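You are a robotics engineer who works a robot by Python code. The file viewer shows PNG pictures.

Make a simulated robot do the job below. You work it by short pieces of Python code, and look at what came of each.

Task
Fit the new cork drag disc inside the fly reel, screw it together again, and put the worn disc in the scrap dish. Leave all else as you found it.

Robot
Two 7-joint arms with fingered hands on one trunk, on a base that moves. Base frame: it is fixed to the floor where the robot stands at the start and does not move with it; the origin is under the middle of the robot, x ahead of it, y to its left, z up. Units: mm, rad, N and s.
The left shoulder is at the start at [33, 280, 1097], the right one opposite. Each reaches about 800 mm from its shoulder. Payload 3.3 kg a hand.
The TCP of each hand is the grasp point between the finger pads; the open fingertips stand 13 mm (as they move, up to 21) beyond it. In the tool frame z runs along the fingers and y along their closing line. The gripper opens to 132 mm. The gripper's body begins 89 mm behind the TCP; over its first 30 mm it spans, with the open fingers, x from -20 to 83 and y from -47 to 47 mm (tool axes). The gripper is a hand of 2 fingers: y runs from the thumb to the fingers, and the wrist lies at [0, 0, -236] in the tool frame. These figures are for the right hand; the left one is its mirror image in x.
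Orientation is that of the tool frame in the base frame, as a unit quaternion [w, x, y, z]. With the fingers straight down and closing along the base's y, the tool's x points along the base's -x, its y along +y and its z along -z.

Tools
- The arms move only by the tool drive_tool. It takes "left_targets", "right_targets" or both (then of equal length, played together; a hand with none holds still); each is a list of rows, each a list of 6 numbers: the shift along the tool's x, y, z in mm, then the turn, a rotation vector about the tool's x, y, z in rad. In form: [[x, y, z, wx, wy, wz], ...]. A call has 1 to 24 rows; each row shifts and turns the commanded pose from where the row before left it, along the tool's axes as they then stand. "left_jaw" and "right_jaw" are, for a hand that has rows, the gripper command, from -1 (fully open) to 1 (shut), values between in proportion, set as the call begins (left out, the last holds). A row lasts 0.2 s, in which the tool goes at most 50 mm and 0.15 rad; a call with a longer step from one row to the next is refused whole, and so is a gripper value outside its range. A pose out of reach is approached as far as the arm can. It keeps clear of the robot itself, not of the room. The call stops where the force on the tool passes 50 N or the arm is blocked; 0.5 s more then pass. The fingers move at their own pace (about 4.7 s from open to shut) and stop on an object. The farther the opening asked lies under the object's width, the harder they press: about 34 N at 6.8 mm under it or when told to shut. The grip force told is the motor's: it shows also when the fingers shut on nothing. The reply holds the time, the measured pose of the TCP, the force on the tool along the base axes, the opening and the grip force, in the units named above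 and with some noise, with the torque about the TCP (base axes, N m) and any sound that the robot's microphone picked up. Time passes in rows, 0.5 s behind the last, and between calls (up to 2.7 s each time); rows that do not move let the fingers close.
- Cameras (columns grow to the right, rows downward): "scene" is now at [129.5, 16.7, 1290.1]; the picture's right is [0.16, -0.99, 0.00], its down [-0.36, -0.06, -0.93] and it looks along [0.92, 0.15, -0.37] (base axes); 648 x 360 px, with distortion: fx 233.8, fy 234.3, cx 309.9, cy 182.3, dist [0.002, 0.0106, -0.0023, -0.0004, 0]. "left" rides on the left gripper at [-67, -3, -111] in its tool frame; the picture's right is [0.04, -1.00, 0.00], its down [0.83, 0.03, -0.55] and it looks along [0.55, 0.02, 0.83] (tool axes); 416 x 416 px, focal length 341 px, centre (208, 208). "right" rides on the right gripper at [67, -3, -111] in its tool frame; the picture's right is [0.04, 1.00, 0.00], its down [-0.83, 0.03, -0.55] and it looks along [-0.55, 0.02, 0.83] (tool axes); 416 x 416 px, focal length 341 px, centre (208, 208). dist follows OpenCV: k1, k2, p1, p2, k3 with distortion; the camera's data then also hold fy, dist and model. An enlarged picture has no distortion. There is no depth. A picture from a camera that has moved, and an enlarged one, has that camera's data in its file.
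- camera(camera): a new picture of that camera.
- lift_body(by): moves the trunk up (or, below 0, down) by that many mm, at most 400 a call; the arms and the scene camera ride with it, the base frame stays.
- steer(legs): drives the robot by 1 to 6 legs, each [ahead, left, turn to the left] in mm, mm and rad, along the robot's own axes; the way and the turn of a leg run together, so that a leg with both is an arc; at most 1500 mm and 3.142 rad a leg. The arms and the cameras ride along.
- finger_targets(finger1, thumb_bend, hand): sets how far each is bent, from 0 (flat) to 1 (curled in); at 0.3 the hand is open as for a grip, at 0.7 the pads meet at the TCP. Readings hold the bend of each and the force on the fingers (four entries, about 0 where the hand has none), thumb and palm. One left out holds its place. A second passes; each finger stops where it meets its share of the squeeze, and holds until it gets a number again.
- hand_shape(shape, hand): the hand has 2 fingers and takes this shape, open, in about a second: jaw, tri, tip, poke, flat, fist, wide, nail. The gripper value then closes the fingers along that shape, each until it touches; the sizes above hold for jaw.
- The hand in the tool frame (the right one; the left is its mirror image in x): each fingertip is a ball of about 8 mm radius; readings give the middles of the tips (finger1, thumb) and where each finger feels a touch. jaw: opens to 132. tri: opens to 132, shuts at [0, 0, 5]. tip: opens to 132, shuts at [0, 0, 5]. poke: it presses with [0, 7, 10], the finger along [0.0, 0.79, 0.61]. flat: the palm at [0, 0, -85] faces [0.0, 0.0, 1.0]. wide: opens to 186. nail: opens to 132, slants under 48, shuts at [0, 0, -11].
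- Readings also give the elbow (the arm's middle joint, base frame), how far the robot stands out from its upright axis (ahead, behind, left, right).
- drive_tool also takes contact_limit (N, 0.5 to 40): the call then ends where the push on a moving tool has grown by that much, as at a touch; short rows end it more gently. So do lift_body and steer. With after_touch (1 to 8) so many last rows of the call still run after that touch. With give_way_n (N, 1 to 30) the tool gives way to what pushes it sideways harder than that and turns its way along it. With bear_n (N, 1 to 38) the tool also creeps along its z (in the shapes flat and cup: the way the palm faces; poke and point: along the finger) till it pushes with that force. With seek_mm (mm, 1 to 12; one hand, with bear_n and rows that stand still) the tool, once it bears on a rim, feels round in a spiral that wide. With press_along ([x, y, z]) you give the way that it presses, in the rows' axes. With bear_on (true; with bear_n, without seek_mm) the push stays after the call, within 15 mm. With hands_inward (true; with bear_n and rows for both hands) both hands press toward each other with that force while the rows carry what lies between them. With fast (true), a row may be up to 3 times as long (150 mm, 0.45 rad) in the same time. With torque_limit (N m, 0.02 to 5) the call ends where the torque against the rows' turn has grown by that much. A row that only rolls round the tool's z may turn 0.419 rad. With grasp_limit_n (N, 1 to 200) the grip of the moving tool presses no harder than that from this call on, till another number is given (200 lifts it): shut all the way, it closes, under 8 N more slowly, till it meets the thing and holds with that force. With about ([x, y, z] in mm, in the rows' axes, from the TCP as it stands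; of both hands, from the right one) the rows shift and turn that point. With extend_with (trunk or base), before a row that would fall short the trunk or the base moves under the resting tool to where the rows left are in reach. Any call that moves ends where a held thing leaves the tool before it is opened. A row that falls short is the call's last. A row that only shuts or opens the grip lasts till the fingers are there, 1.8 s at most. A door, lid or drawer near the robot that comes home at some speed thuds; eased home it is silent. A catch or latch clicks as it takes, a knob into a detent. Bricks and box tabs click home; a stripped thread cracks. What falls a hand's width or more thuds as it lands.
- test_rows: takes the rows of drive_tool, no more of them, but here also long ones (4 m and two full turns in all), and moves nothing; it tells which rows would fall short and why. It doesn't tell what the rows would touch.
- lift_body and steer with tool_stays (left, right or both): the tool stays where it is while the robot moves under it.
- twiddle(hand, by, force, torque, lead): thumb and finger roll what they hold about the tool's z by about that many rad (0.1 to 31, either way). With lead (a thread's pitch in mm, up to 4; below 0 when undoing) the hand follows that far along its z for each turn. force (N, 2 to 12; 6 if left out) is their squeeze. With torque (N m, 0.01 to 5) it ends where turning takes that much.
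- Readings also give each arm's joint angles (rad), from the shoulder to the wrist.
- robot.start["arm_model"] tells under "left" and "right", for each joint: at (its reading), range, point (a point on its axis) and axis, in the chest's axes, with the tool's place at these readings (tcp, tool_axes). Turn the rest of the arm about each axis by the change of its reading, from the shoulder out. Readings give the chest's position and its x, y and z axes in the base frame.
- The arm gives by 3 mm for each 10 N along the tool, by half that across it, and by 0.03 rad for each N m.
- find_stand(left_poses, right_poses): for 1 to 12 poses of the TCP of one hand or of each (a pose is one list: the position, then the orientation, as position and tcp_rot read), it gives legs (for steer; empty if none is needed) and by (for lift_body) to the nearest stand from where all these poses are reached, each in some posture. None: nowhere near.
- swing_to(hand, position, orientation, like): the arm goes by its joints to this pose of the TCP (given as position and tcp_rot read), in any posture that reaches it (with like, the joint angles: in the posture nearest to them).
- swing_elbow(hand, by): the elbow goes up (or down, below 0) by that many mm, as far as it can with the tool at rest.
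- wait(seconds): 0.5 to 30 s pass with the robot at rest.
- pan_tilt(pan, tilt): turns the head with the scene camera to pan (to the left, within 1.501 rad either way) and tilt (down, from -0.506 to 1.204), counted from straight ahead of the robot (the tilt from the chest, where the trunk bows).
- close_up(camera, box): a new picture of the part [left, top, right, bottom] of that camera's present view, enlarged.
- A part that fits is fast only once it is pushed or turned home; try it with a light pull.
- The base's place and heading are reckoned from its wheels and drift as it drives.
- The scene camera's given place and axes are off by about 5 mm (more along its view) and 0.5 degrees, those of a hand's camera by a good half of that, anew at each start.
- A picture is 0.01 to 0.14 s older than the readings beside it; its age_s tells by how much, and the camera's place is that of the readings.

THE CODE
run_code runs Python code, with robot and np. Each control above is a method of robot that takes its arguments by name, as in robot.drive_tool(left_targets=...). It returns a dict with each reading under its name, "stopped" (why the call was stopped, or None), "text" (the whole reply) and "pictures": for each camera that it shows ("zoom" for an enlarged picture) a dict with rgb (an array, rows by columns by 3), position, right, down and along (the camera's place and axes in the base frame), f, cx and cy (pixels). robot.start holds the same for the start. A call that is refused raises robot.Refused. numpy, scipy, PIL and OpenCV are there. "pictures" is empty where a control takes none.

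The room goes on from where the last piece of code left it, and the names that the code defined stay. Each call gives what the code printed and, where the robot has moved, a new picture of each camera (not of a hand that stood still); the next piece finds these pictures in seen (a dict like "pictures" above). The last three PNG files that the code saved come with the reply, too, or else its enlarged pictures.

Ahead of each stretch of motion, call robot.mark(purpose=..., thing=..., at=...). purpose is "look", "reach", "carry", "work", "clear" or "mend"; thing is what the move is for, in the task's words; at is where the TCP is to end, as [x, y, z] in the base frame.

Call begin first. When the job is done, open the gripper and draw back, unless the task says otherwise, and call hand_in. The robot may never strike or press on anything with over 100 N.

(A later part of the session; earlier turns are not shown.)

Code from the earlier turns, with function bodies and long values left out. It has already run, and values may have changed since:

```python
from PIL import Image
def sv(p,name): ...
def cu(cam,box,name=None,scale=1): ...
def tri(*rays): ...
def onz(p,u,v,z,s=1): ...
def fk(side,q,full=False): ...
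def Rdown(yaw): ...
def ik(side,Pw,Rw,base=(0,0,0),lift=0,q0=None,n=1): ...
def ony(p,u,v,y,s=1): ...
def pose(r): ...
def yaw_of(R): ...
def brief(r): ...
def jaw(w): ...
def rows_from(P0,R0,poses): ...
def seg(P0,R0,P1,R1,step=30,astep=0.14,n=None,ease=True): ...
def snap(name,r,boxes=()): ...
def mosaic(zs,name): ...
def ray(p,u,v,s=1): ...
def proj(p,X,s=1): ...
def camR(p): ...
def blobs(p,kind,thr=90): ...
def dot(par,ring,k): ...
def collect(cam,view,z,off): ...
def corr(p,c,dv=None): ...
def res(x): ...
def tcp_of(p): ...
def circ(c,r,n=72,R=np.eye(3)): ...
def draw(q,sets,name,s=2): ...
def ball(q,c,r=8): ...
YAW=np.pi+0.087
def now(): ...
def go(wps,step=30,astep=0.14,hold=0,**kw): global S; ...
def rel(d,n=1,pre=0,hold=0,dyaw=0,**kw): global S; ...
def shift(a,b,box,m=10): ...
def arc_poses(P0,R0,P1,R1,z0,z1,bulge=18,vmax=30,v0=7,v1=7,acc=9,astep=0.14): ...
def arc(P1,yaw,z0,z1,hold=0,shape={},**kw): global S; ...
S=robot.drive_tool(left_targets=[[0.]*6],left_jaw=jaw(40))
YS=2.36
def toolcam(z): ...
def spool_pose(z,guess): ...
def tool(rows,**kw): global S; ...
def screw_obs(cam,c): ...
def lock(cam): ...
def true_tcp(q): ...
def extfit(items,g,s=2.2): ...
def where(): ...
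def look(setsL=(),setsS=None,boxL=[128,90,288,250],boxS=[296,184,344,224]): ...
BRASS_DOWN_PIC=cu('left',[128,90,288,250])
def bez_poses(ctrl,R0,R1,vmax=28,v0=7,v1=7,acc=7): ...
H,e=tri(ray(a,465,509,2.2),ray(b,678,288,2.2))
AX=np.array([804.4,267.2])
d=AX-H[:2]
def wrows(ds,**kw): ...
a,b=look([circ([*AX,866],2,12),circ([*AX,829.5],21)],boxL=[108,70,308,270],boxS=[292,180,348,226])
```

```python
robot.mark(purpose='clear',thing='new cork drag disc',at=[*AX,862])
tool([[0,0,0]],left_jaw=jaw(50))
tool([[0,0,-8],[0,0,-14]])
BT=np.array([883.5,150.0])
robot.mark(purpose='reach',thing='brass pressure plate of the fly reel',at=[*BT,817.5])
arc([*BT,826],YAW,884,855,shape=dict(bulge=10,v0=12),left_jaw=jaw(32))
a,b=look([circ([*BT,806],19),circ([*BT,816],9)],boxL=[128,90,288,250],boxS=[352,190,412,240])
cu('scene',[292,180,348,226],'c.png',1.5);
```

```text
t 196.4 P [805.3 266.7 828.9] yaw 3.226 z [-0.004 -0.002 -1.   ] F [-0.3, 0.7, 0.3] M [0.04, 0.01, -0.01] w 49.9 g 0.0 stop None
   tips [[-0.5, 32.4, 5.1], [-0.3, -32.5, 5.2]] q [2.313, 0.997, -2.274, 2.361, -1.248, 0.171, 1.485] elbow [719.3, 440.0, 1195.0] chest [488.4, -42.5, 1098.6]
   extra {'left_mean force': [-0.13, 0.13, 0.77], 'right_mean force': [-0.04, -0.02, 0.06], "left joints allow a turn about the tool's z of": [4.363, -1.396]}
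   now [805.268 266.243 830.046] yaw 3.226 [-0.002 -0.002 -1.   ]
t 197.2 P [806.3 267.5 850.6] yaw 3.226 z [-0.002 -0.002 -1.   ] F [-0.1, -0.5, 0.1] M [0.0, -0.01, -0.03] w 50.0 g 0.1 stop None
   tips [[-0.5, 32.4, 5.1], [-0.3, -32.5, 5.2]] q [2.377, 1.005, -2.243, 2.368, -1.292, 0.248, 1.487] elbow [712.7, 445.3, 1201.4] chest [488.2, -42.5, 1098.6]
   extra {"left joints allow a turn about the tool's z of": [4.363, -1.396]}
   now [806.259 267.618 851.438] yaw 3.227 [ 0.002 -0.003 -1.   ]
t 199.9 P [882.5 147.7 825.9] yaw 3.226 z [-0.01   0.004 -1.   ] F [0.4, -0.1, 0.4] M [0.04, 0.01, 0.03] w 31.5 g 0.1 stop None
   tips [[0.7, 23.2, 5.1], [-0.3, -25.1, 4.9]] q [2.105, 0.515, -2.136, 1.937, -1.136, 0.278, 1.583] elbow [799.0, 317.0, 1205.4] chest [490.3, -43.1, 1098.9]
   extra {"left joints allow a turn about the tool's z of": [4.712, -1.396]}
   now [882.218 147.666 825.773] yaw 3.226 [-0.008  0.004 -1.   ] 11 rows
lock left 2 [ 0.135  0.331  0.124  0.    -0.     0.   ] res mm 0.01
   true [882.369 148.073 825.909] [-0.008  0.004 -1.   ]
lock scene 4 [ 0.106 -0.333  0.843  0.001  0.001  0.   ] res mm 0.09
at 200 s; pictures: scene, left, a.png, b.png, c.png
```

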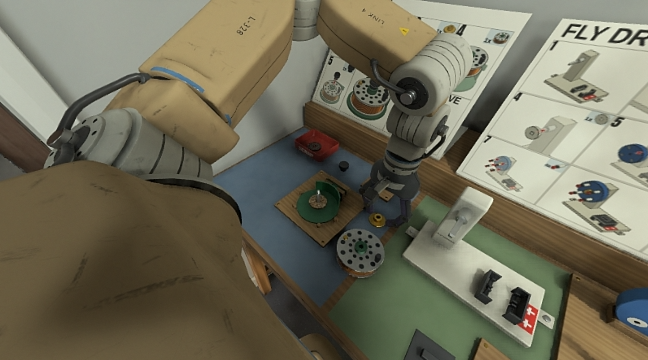

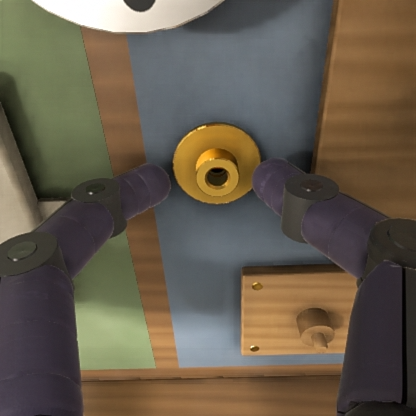

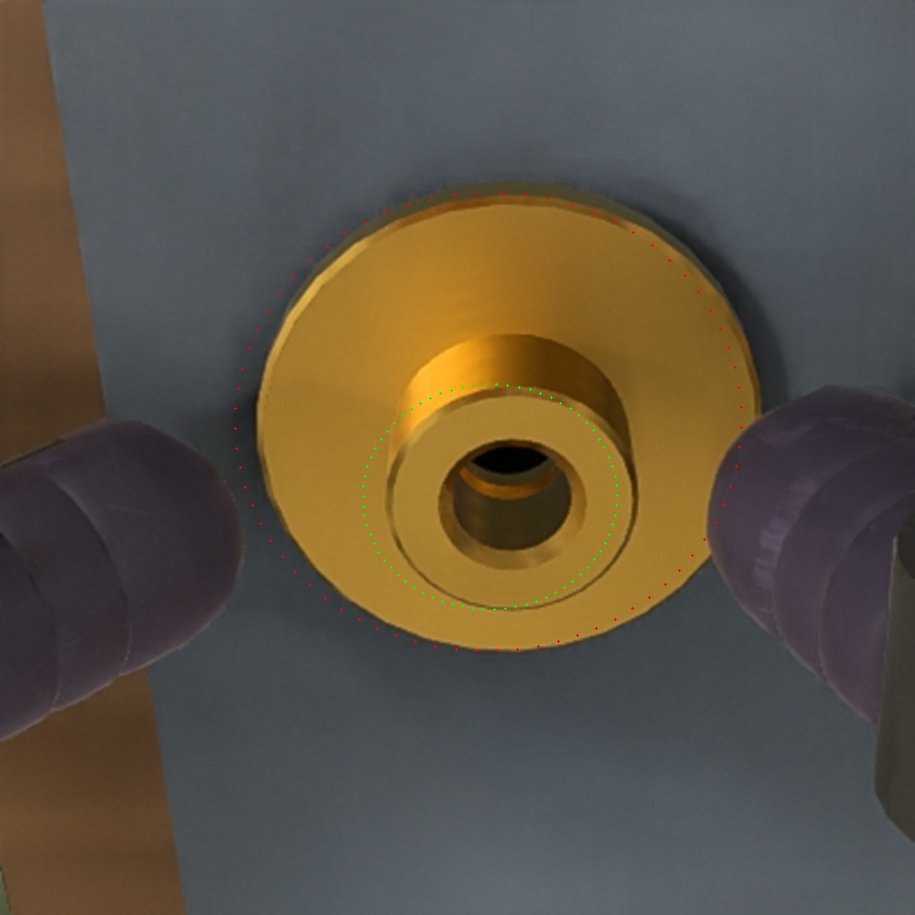

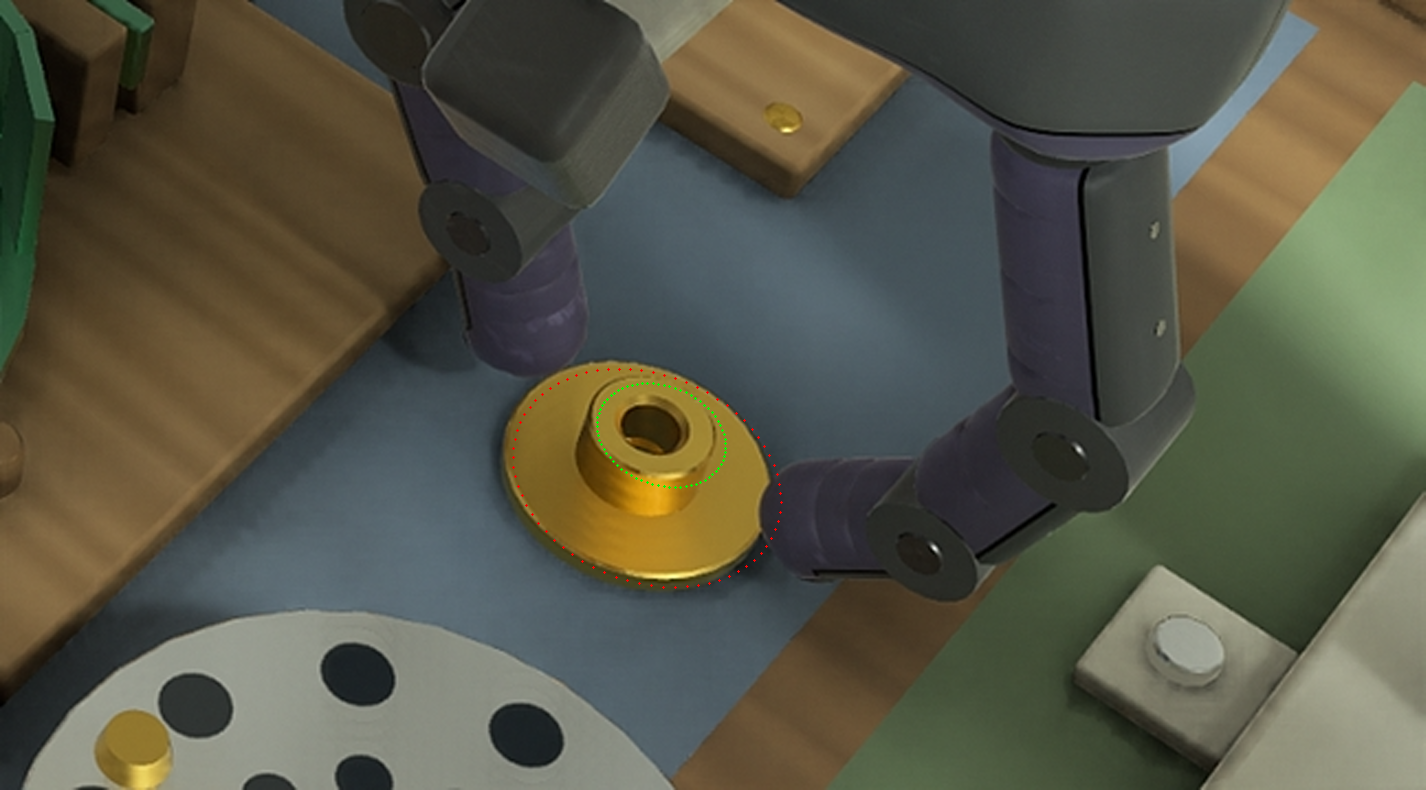

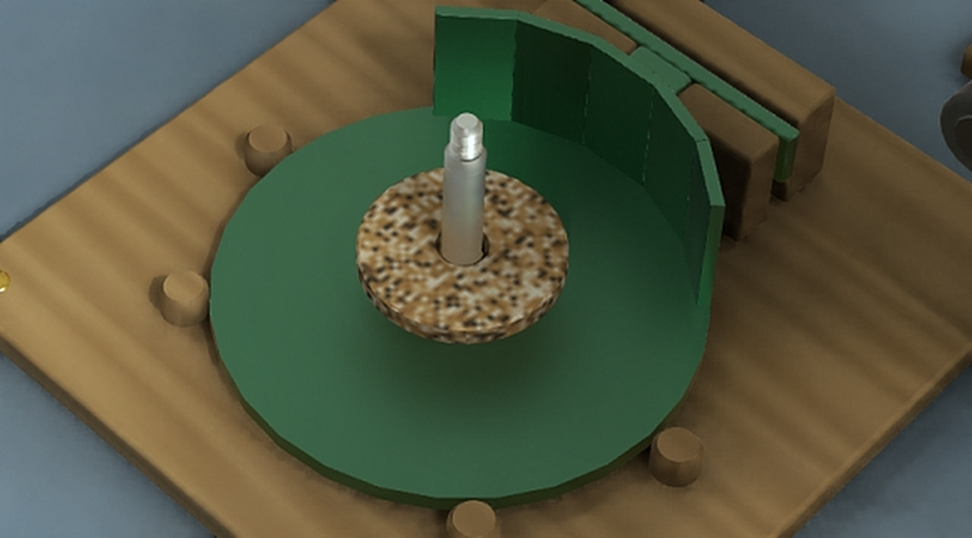

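```python
B,e=tri(ray(a,512,503,2.2),ray(b,653,427,2.2)); print(B,e)
P=true_tcp(a)[0]; d=np.r_[B[:2]-[0.5,0.5],817.5]-P; print(d)
wrows([[d[0]*.6,d[1]*.6,-2],[d[0]*.4,d[1]*.4,-2.5],[0,0,-2],[0,0,d[2]+6.5]],contact_limit=3,left_jaw=jaw(27))
a,b=look([circ([*B[:2],806],19),circ([*B[:2],816],9)],boxL=[128,90,288,250],boxS=[352,190,412,240])
Image.fromarray(np.asarray(BRASS_DOWN_PIC['rgb']).astype(np.uint8)).resize((915,915),Image.BICUBIC).save('c.png')
```

```text
[883.708 151.592 815.936] [0.03250806186621148, 0.03250806186601541]
[ 0.839  3.019 -8.409]
t 201.2 P [884.3 152.1 816.8] yaw 3.226 z [-0.01   0.004 -1.   ] F [0.5, -0.3, -0.2] M [-0.01, 0.01, 0.02] w 27.7 g 0.1 stop None
   tips [[-0.1, 21.1, 4.8], [-0.1, -22.3, 4.6]] q [2.086, 0.525, -2.147, 1.934, -1.127, 0.255, 1.569] elbow [800.4, 322.2, 1200.0] chest [490.2, -43.0, 1098.9]
   extra {"left joints allow a turn about the tool's z of": [4.538, -1.396]}
   now [885.315 152.185 817.036] yaw 3.229 [-0.007  0.004 -1.   ]
lock left 2 [-1.203  0.211 -0.051  0.    -0.    -0.001] res mm 0.07
   true [884.159 152.386 817.011] [-0.007  0.005 -1.   ]
lock scene 4 [ 0.237 -0.151  0.717  0.     0.001  0.   ] res mm 0.15
at 201 s; pictures: scene, left, a.png, b.png, c.png
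```

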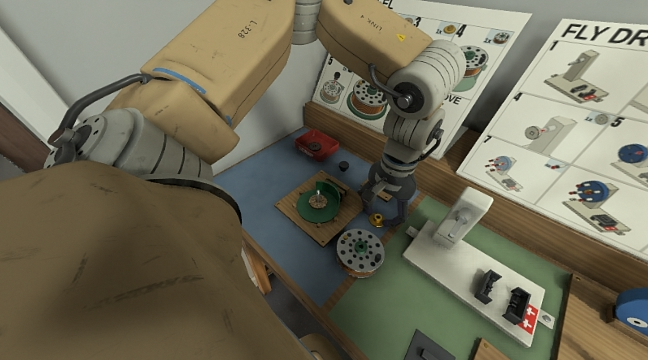

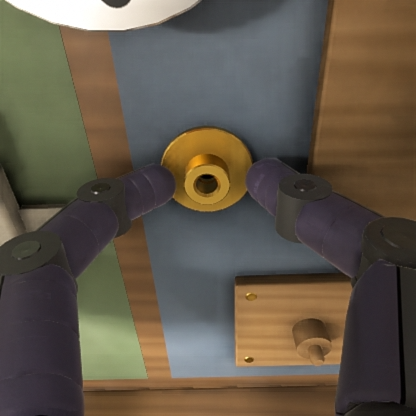

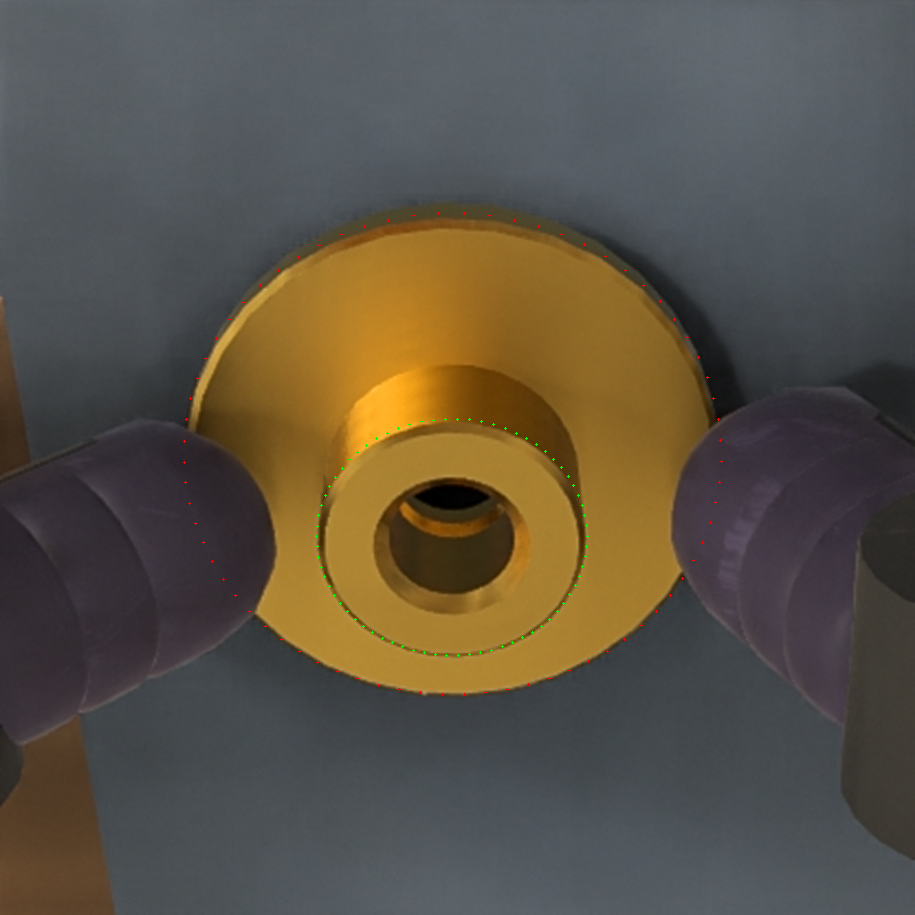

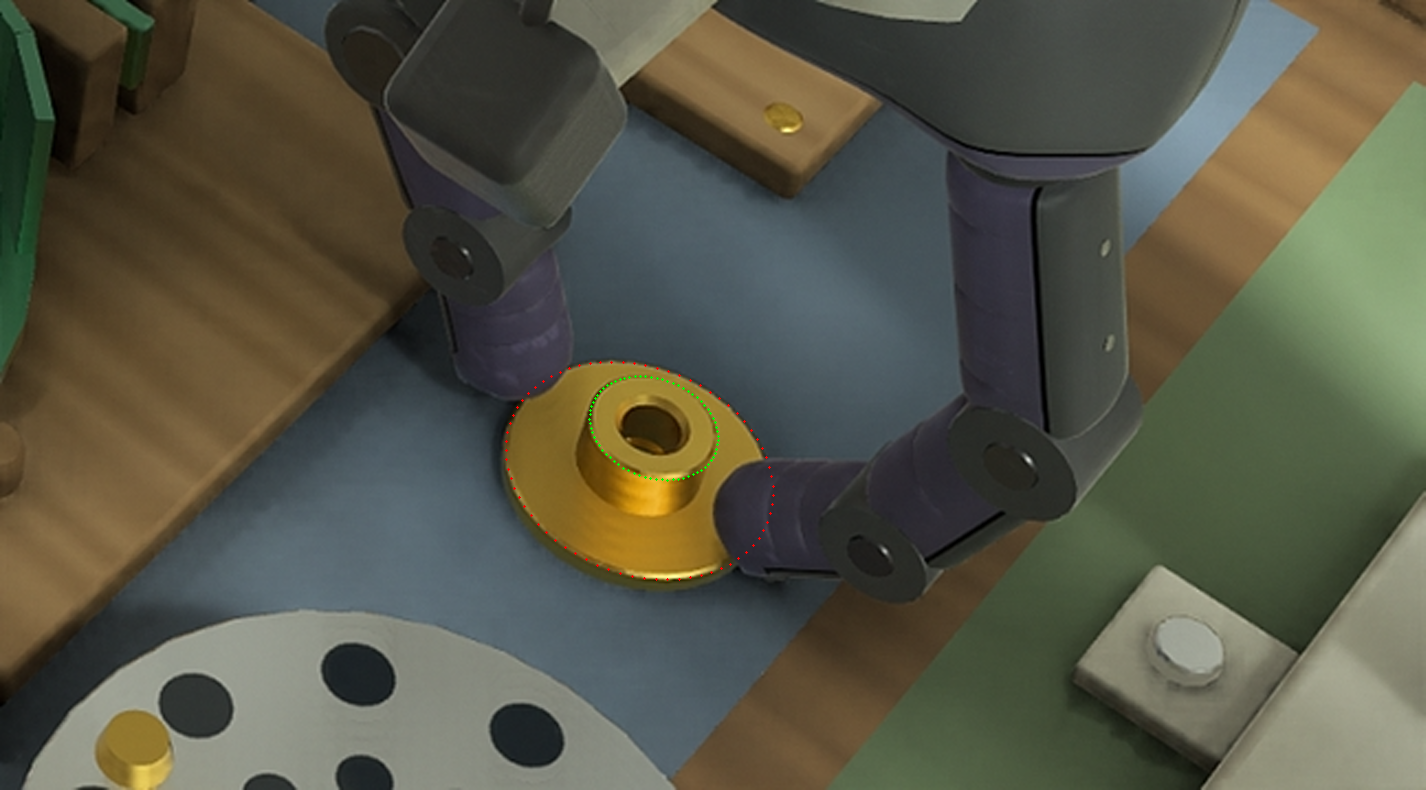

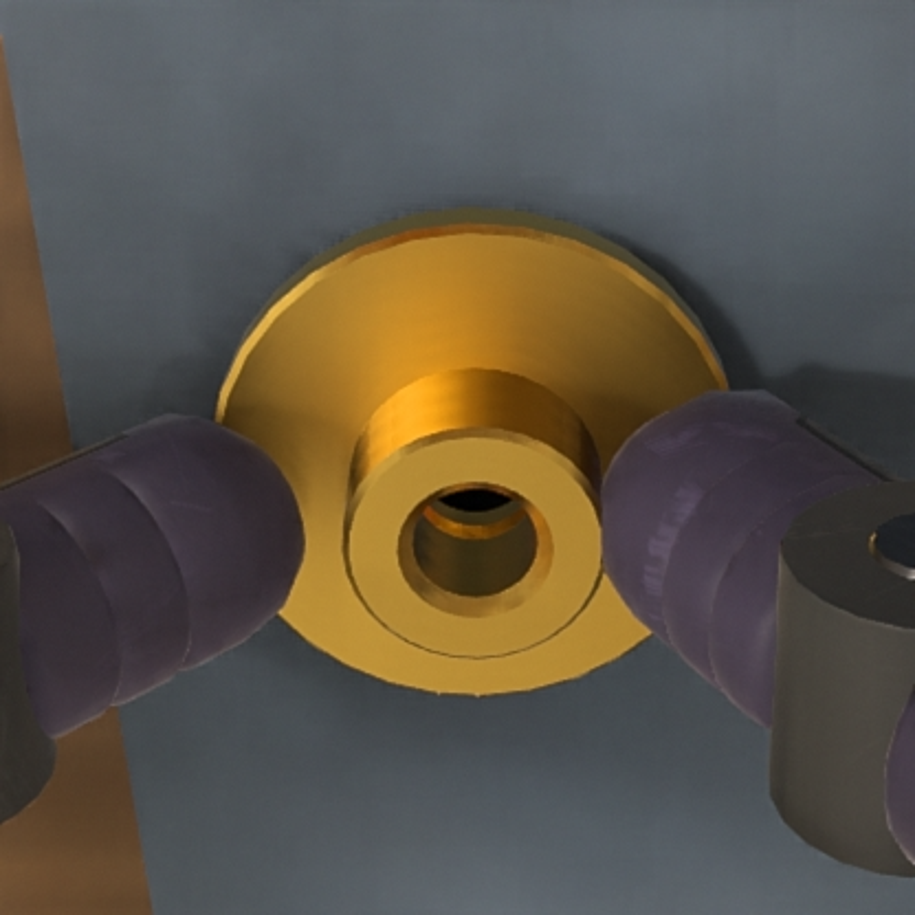

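```python
tool([[0,0,0]]*2,left_jaw=1,grasp_limit_n=13); print(S['left_finger forces'])
a,b=look([circ([*B[:2],806],19)],boxL=[128,90,288,250],boxS=[352,190,412,240])
```

```text
t 202.3 P [884.2 151.7 817.1] yaw 3.226 z [-0.01   0.004 -1.   ] F [0.0, -0.6, 1.5] M [-0.06, 0.0, 0.03] w 20.8 g 12.5 stop None
   tips [[0.1, 18.6, 5.0], [0.1, -16.9, 4.5]] q [2.086, 0.525, -2.147, 1.934, -1.127, 0.257, 1.569] elbow [800.4, 322.2, 1200.0] chest [490.2, -43.2, 1098.9]
   extra {'left_mean force': [0.05, -0.46, 0.71], 'left_touch': [[-0.4, 17.9, 13.9], [0.2, -19.0, 12.8]], 'right_mean force': [-0.01, -0.25, 0.25], "left joints allow a turn about the tool's z of": [4.538, -1.396]}
   now [885.29  151.903 817.419] yaw 3.229 [-0.007  0.004 -1.   ]
[11.2, 0.0, 0.0, 0.0, 10.9, 0.0]
lock left 2 [-1.25   0.142 -0.07   0.    -0.    -0.001] res mm 0.07
   true [884.085 152.023 817.374] [-0.007  0.004 -1.   ]
lock scene 4 [ 0.071 -0.437  0.514  0.001  0.001  0.   ] res mm 0.06
at 202 s; pictures: scene, left, a.png, b.png
```

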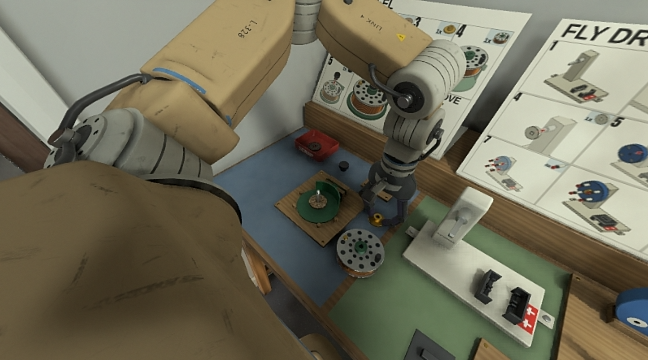

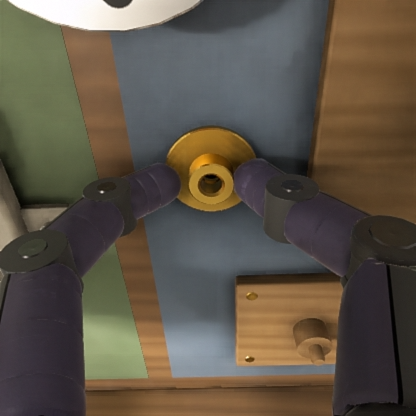

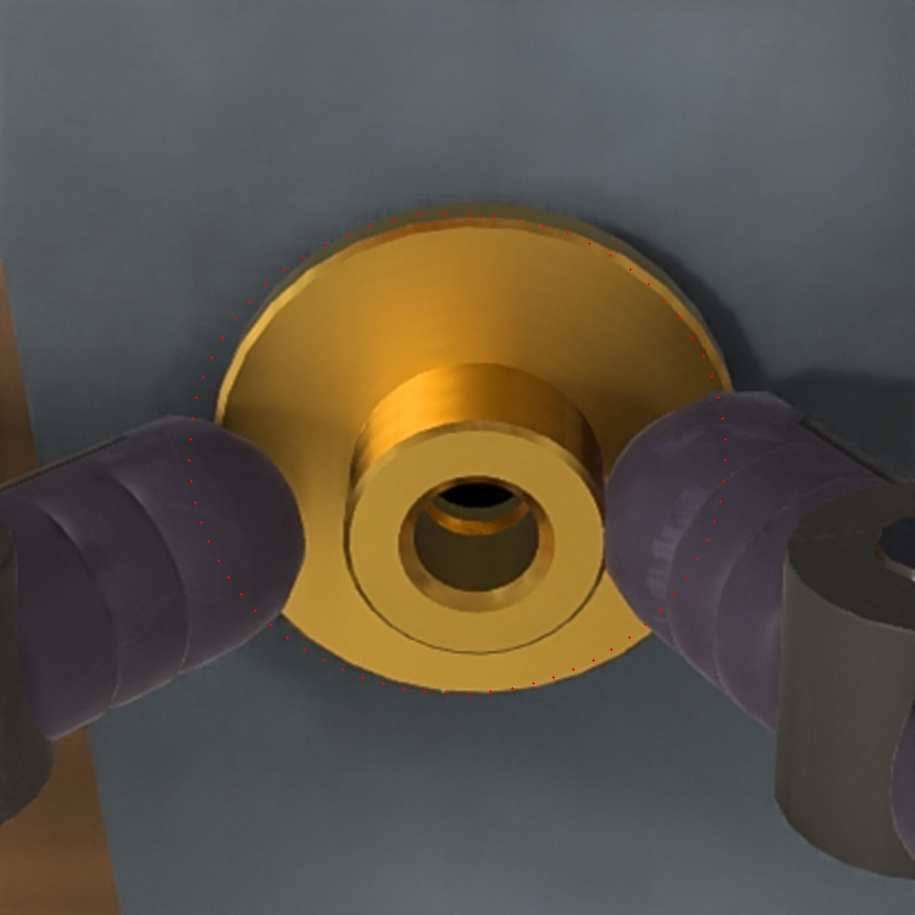

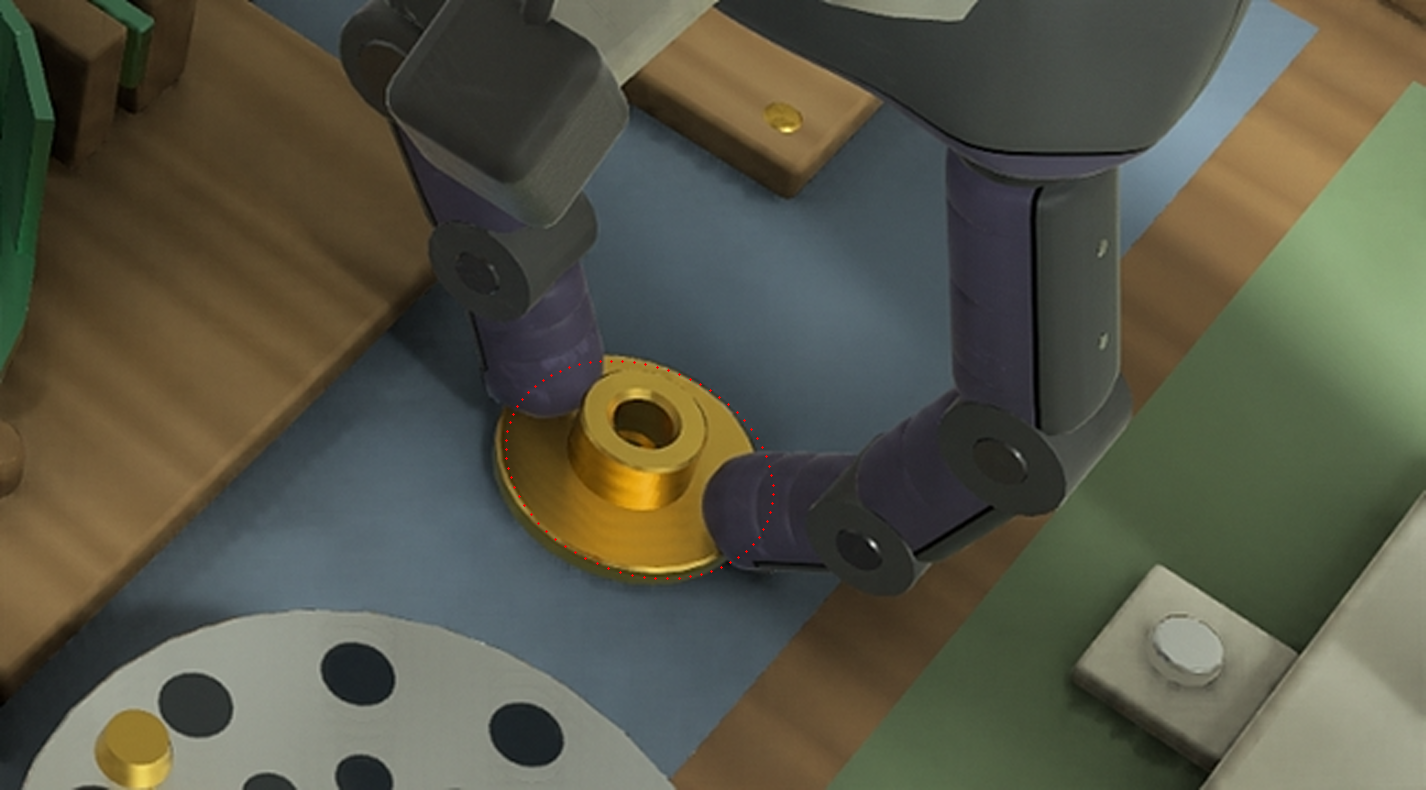

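```python
AX=np.array([804.15,267.15])
robot.mark(purpose='carry',thing='brass pressure plate of the fly reel',at=[*AX,845])
arc([805.6,265.8,886.5],YAW,850,892,shape=dict(bulge=16,vmax=24,v0=8,v1=5,acc=6))
a,b=look([circ([*AX,866],2,12),circ([*AX,815],50.3)],boxL=[108,70,308,270],boxS=[292,170,348,216])
```

```text
t 205.5 P [803.5 265.8 885.4] yaw 3.224 z [-0.008 -0.    -1.   ] F [-1.0, 0.9, -0.2] M [-0.01, -0.01, 0.0] w 20.8 g 13.1 stop None
   tips [[0.1, 18.6, 5.0], [0.1, -16.9, 4.5]] q [2.47, 1.004, -2.183, 2.368, -1.36, 0.384, 1.491] elbow [704.1, 442.5, 1215.7] chest [488.4, -41.3, 1097.9]
   extra {'left_touch': [[0.2, 17.9, 14.0], [-0.3, -18.5, 12.9]], "left joints allow a turn about the tool's z of": [4.363, -1.396]}
   now [803.69  265.502 885.767] yaw 3.227 [-0.006 -0.    -1.   ] 14 rows
lock left 5 [-0.43   0.737  0.079 -0.    -0.001 -0.   ] res mm 0.06
   true [803.363 266.205 885.904] [-0.005 -0.    -1.   ]
lock scene 7 [ 0.458 -0.365  0.849  0.001  0.001  0.   ] res mm 0.16
at 205 s; pictures: scene, left, a.png, b.png
```

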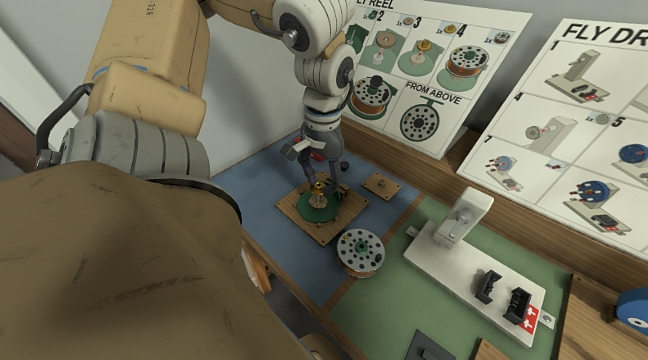

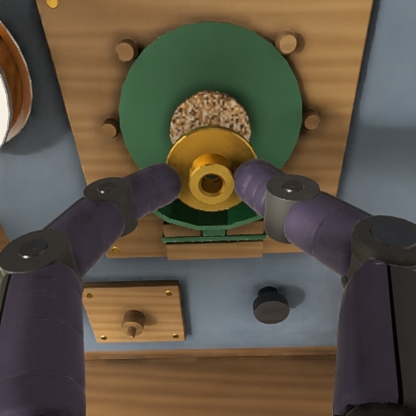

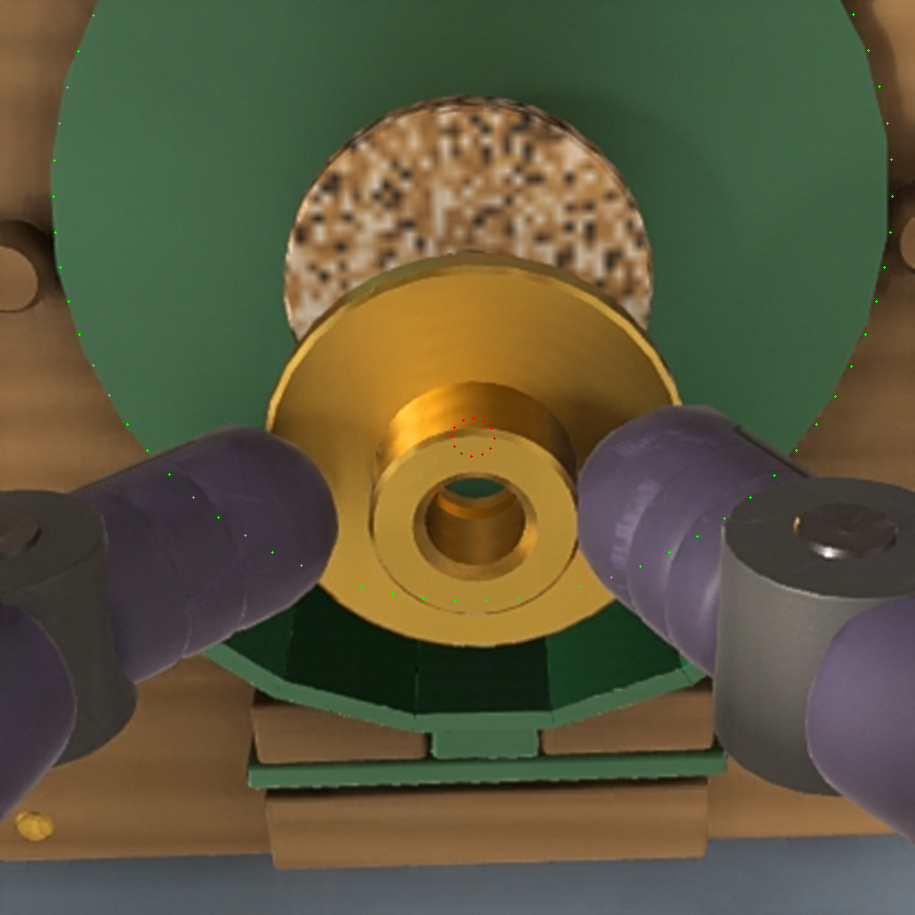

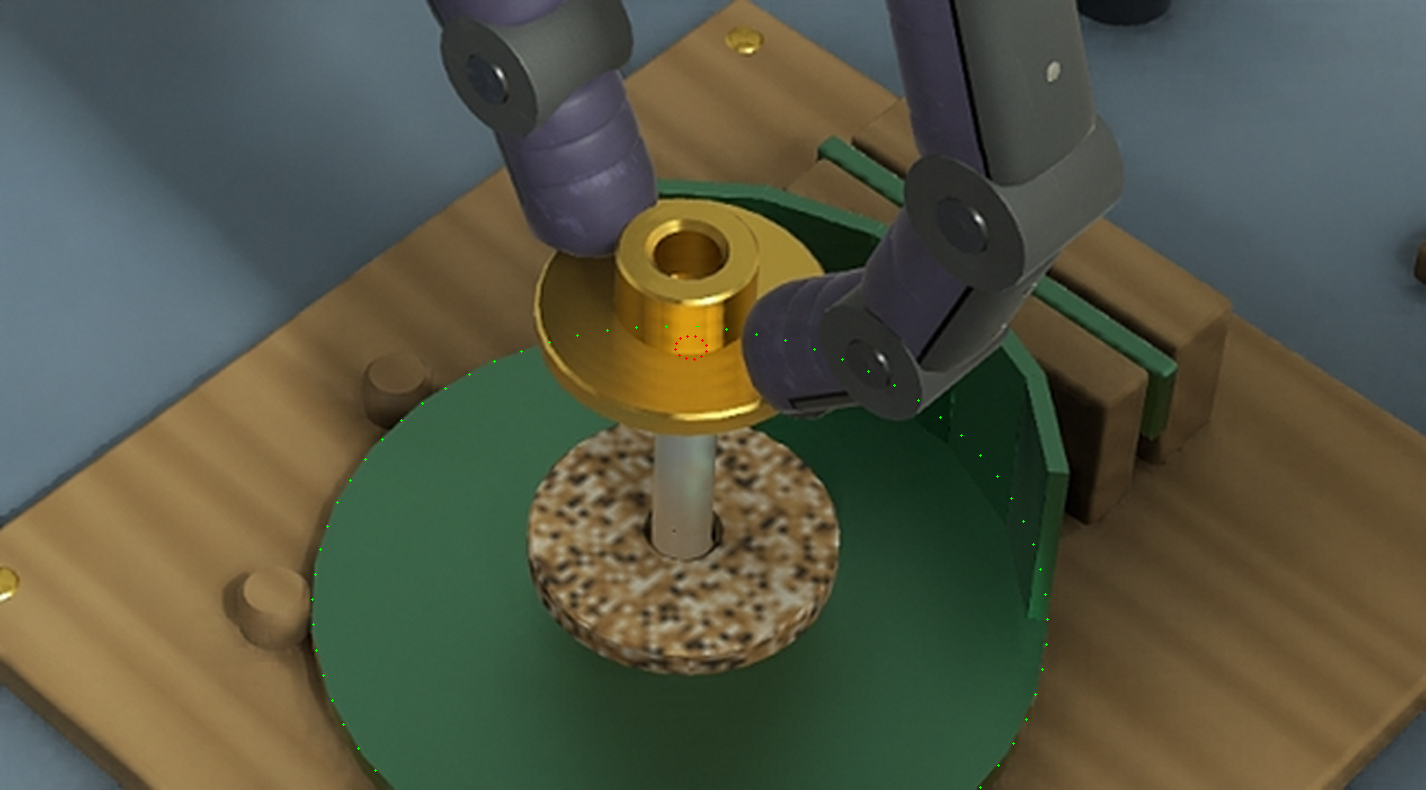

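```python
H,e=tri(ray(a,476,525,2.2),ray(b,688,251,2.2)); print(H,e); OFF=H-true_tcp(a)[0]
d=(AX-H[:2])*0.7; print(d)
wrows([[d[0],d[1],-2],[0,0,-2],[0,0,-2.5],[0,0,-2.5],[0,0,-2.5]],contact_limit=3)
a,b=look([circ([*AX,866],2,12)],boxL=[128,100,288,260],boxS=[292,170,348,216]); print(true_tcp(a)[0]+OFF)
```

```text
[803.135 267.37  884.444] [0.022010656356859302, 0.02201065635711893]
[ 0.71  -0.154]
t 206.8 P [803.5 266.5 872.7] yaw 3.224 z [-0.006 -0.    -1.   ] F [0.8, 0.4, -0.7] M [-0.02, 0.0, 0.0] w 20.8 g 12.8 stop None
   tips [[0.1, 18.6, 5.0], [0.1, -16.9, 4.5]] q [2.431, 1.005, -2.192, 2.374, -1.342, 0.339, 1.496] elbow [708.0, 447.6, 1211.1] chest [488.3, -41.2, 1097.9]
   extra {'left_touch': [[-0.1, 17.9, 14.1], [-0.1, -18.8, 13.3]], "left joints allow a turn about the tool's z of": [4.363, -1.396]}
   now [803.507 266.21  874.03 ] yaw 3.226 [-0.005 -0.002 -1.   ]
lock left 5 [-0.41   0.045  0.525  0.     0.    -0.   ] res mm 0.29
   true [803.079 266.253 874.545] [-0.005 -0.002 -1.   ]
lock scene 6 [ 0.277 -0.378  0.736  0.001  0.001  0.   ] res mm 0.16
[802.852 267.418 873.085]
at 207 s; pictures: scene, left, a.png, b.png
```

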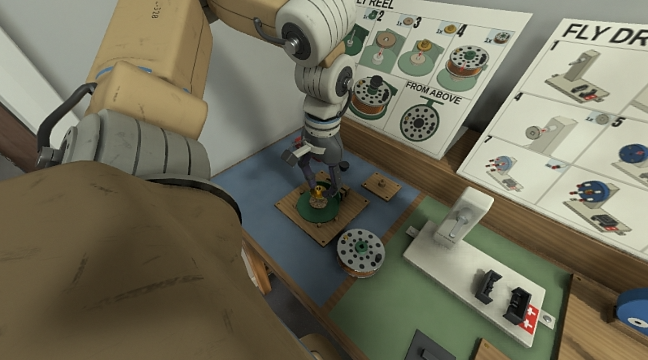

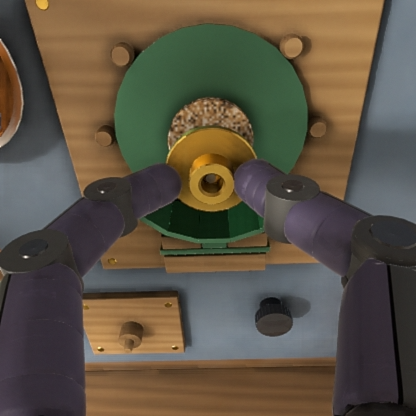

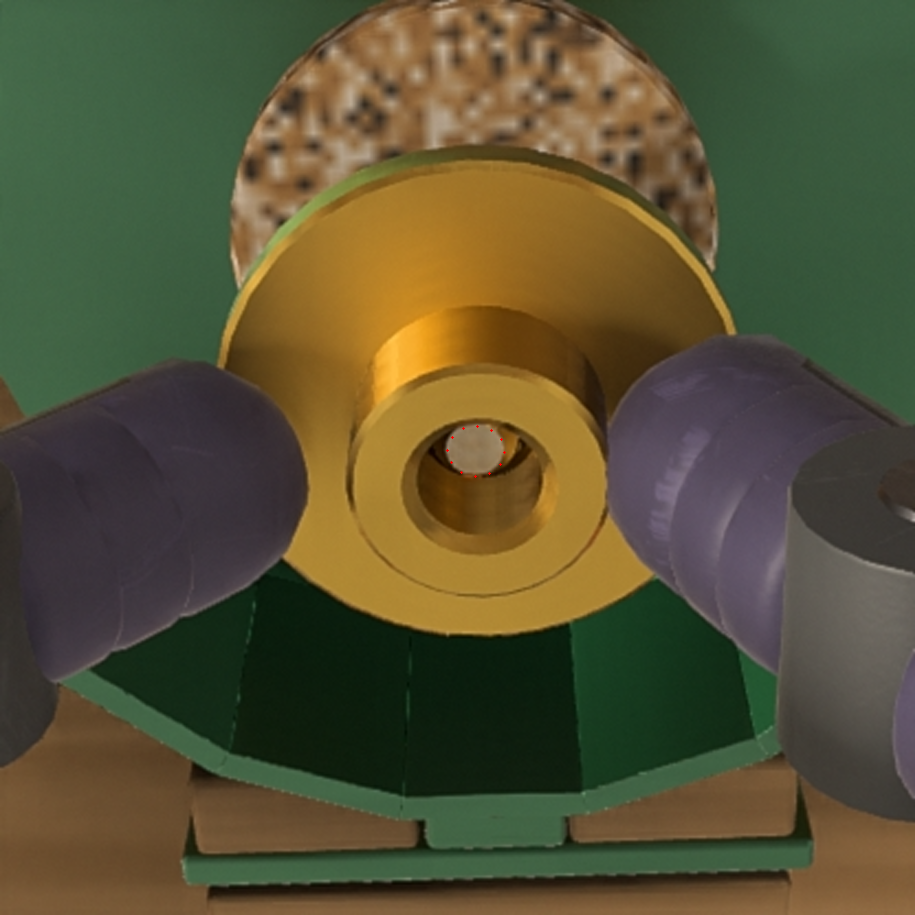

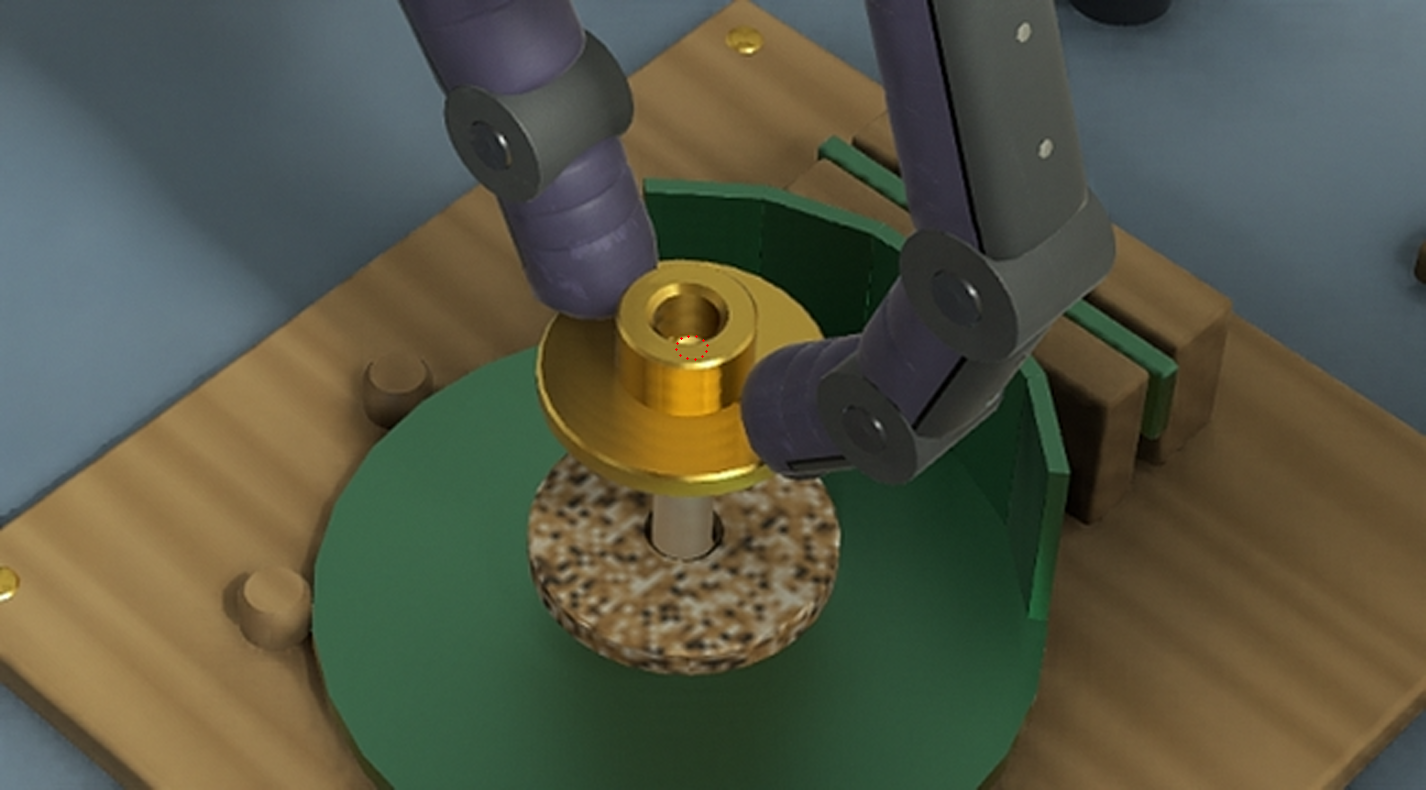

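```python
wrows([[1.1,-0.3,-0.5],[0,0,-1.5],[0,0,-2],[0,0,-3]]+[[0,0,-4]]*4+[[0,0,-2.5]]+[[0,0,-1.5]]*5,contact_limit=3.5)
a,b=look([circ([*AX,866],2,12),circ([*AX,833],19),circ([*AX,843],9)],boxL=[128,90,288,250],boxS=[296,184,344,224]); print(true_tcp(a)[0]+OFF)
```

```text
t 210.2 P [804.9 266.6 843. ] yaw 3.226 z [ 0.002 -0.002 -1.   ] F [-2.0, -0.3, -1.5] M [-0.03, 0.03, -0.03] w 21.1 g 13.1 stop stopped in row 14 (left hand): the force on the tool changed by as much as was asked; the commanded pose now lies on the row's line, as far along as the tool got
   tips [[0.1, 18.6, 5.0], [0.1, -16.9, 4.5]] q [2.356, 1.002, -2.246, 2.372, -1.279, 0.222, 1.496] elbow [716.4, 446.9, 1197.7] chest [488.1, -41.5, 1098.3]
   extra {'left_touch': [[-0.6, 18.5, 13.7], [0.6, -19.3, 13.6]], "left joints allow a turn about the tool's z of": [4.363, -1.396], 'stopped in row 14 (left hand)': "the force on the tool changed by as much as was asked; the commanded pose now lies on the row's line, as far along as the tool got"}
   now [804.018 265.175 844.3  ] yaw 3.227 [ 0.005 -0.001 -1.   ]
lock left 5 [ 1.25   0.78   0.656 -0.001  0.    -0.   ] res mm 0.09
   true [805.241 265.855 844.938] [ 0.005 -0.002 -1.   ]
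lock scene 5 [ 0.137 -0.584  0.398  0.002  0.     0.   ] res mm 0.08
[805.013 267.02  843.478]
at 210 s; pictures: scene, left, a.png, b.png
```

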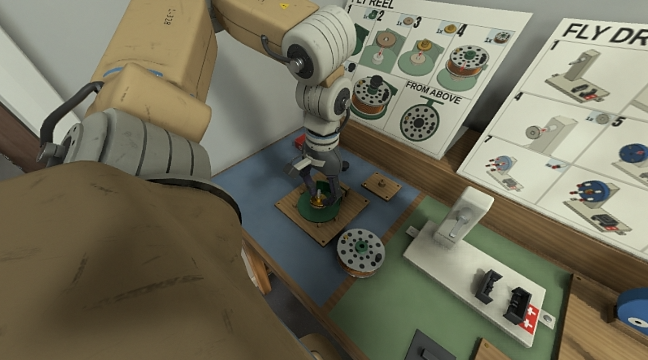

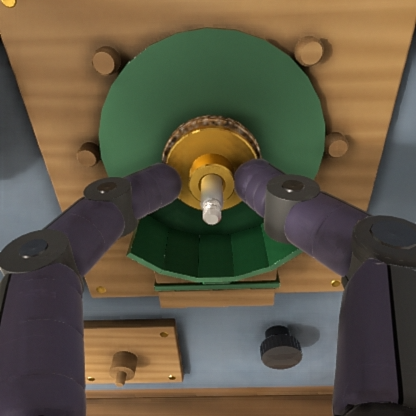

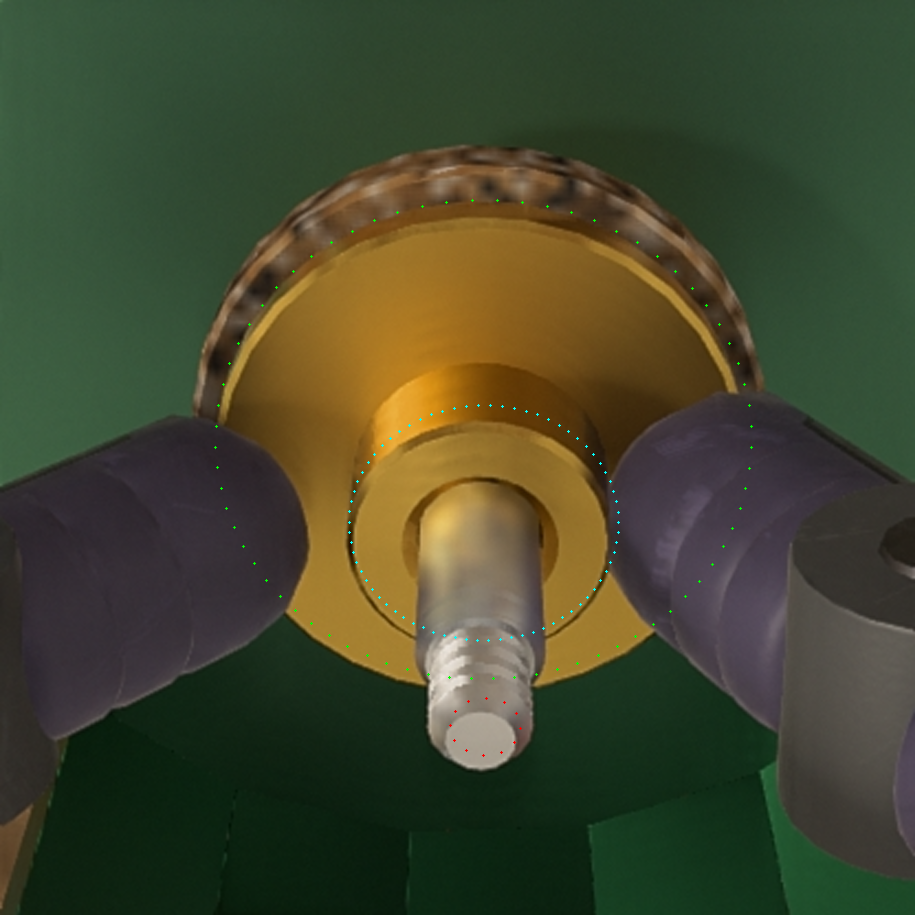

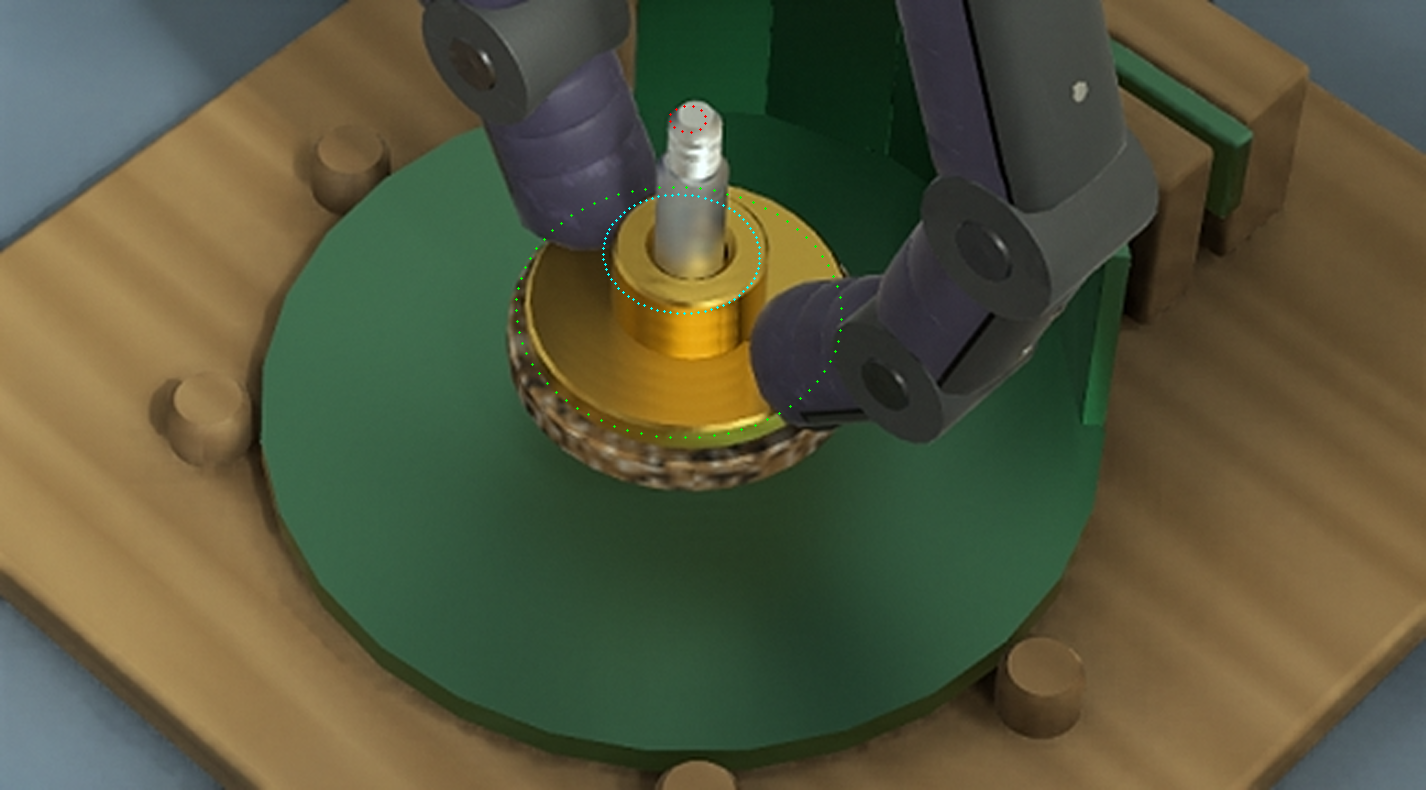

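```python
robot.mark(purpose='clear',thing='brass pressure plate of the fly reel',at=[*AX,845])
tool([[0,0,0]],left_jaw=jaw(35))
robot.mark(purpose='reach',thing='spool of the fly reel',at=[784.6,122,844])
arc([785,122.3,853],YS,884,872,shape=dict(bulge=10,v0=9))
y=spool_pose(cu('left',[88,20,328,260]),np.array([0,0,22.]))
a,b=look([circ([*AX,866],2,12),circ([*AX,833],19),circ([*AX,843],9)],boxL=[88,20,328,260],boxS=[296,184,344,224])
```

```text
t 211.4 P [804.8 266.5 842.8] yaw 3.226 z [ 0.004 -0.002 -1.   ] F [0.8, -0.3, 0.0] M [0.01, 0.0, -0.01] w 34.3 g 0.1 stop None
   tips [[-0.1, 25.3, 7.2], [0.3, -26.0, 4.9]] q [2.356, 1.002, -2.246, 2.375, -1.279, 0.22, 1.497] elbow [716.4, 446.9, 1197.7] chest [488.4, -41.4, 1098.3]
   extra {'left_mean force': [-0.72, 0.13, -0.05], 'right_mean force': [0.13, -0.16, -0.12], "left joints allow a turn about the tool's z of": [4.363, -1.396]}
   now [803.957 265.116 844.085] yaw 3.227 [ 0.006 -0.    -1.   ]
t 214.5 P [787.3 123.7 853.1] yaw 2.360 z [-0.007  0.003 -1.   ] F [0.8, 0.6, 0.4] M [-0.03, 0.04, -0.02] w 34.1 g 0.0 stop None
   tips [[-0.1, 25.3, 7.2], [0.3, -26.0, 4.9]] q [2.234, 0.476, -2.033, 2.351, -1.087, 0.269, 1.169] elbow [784.4, 311.8, 1240.4] chest [487.0, -43.7, 1098.6]
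   extra {"left joints allow a turn about the tool's z of": [4.189, -1.745]}
   now [788.067 122.104 852.544] yaw 2.359 [-0.004 -0.001 -1.   ] 13 rows
spool in tool [-1.583  2.276 21.149  0.003  0.003  0.345] n 25 rms 0.24
lock left 0 [0. 0. 0. 0. 0. 0.] res mm 0.00
   true [788.067 122.104 852.544] [-0.004 -0.001 -1.   ]
lock scene 3 [ 0.444 -0.509  0.447  0.002  0.001  0.   ] res mm 0.13
at 214 s; pictures: scene, left, a.png, b.png
```

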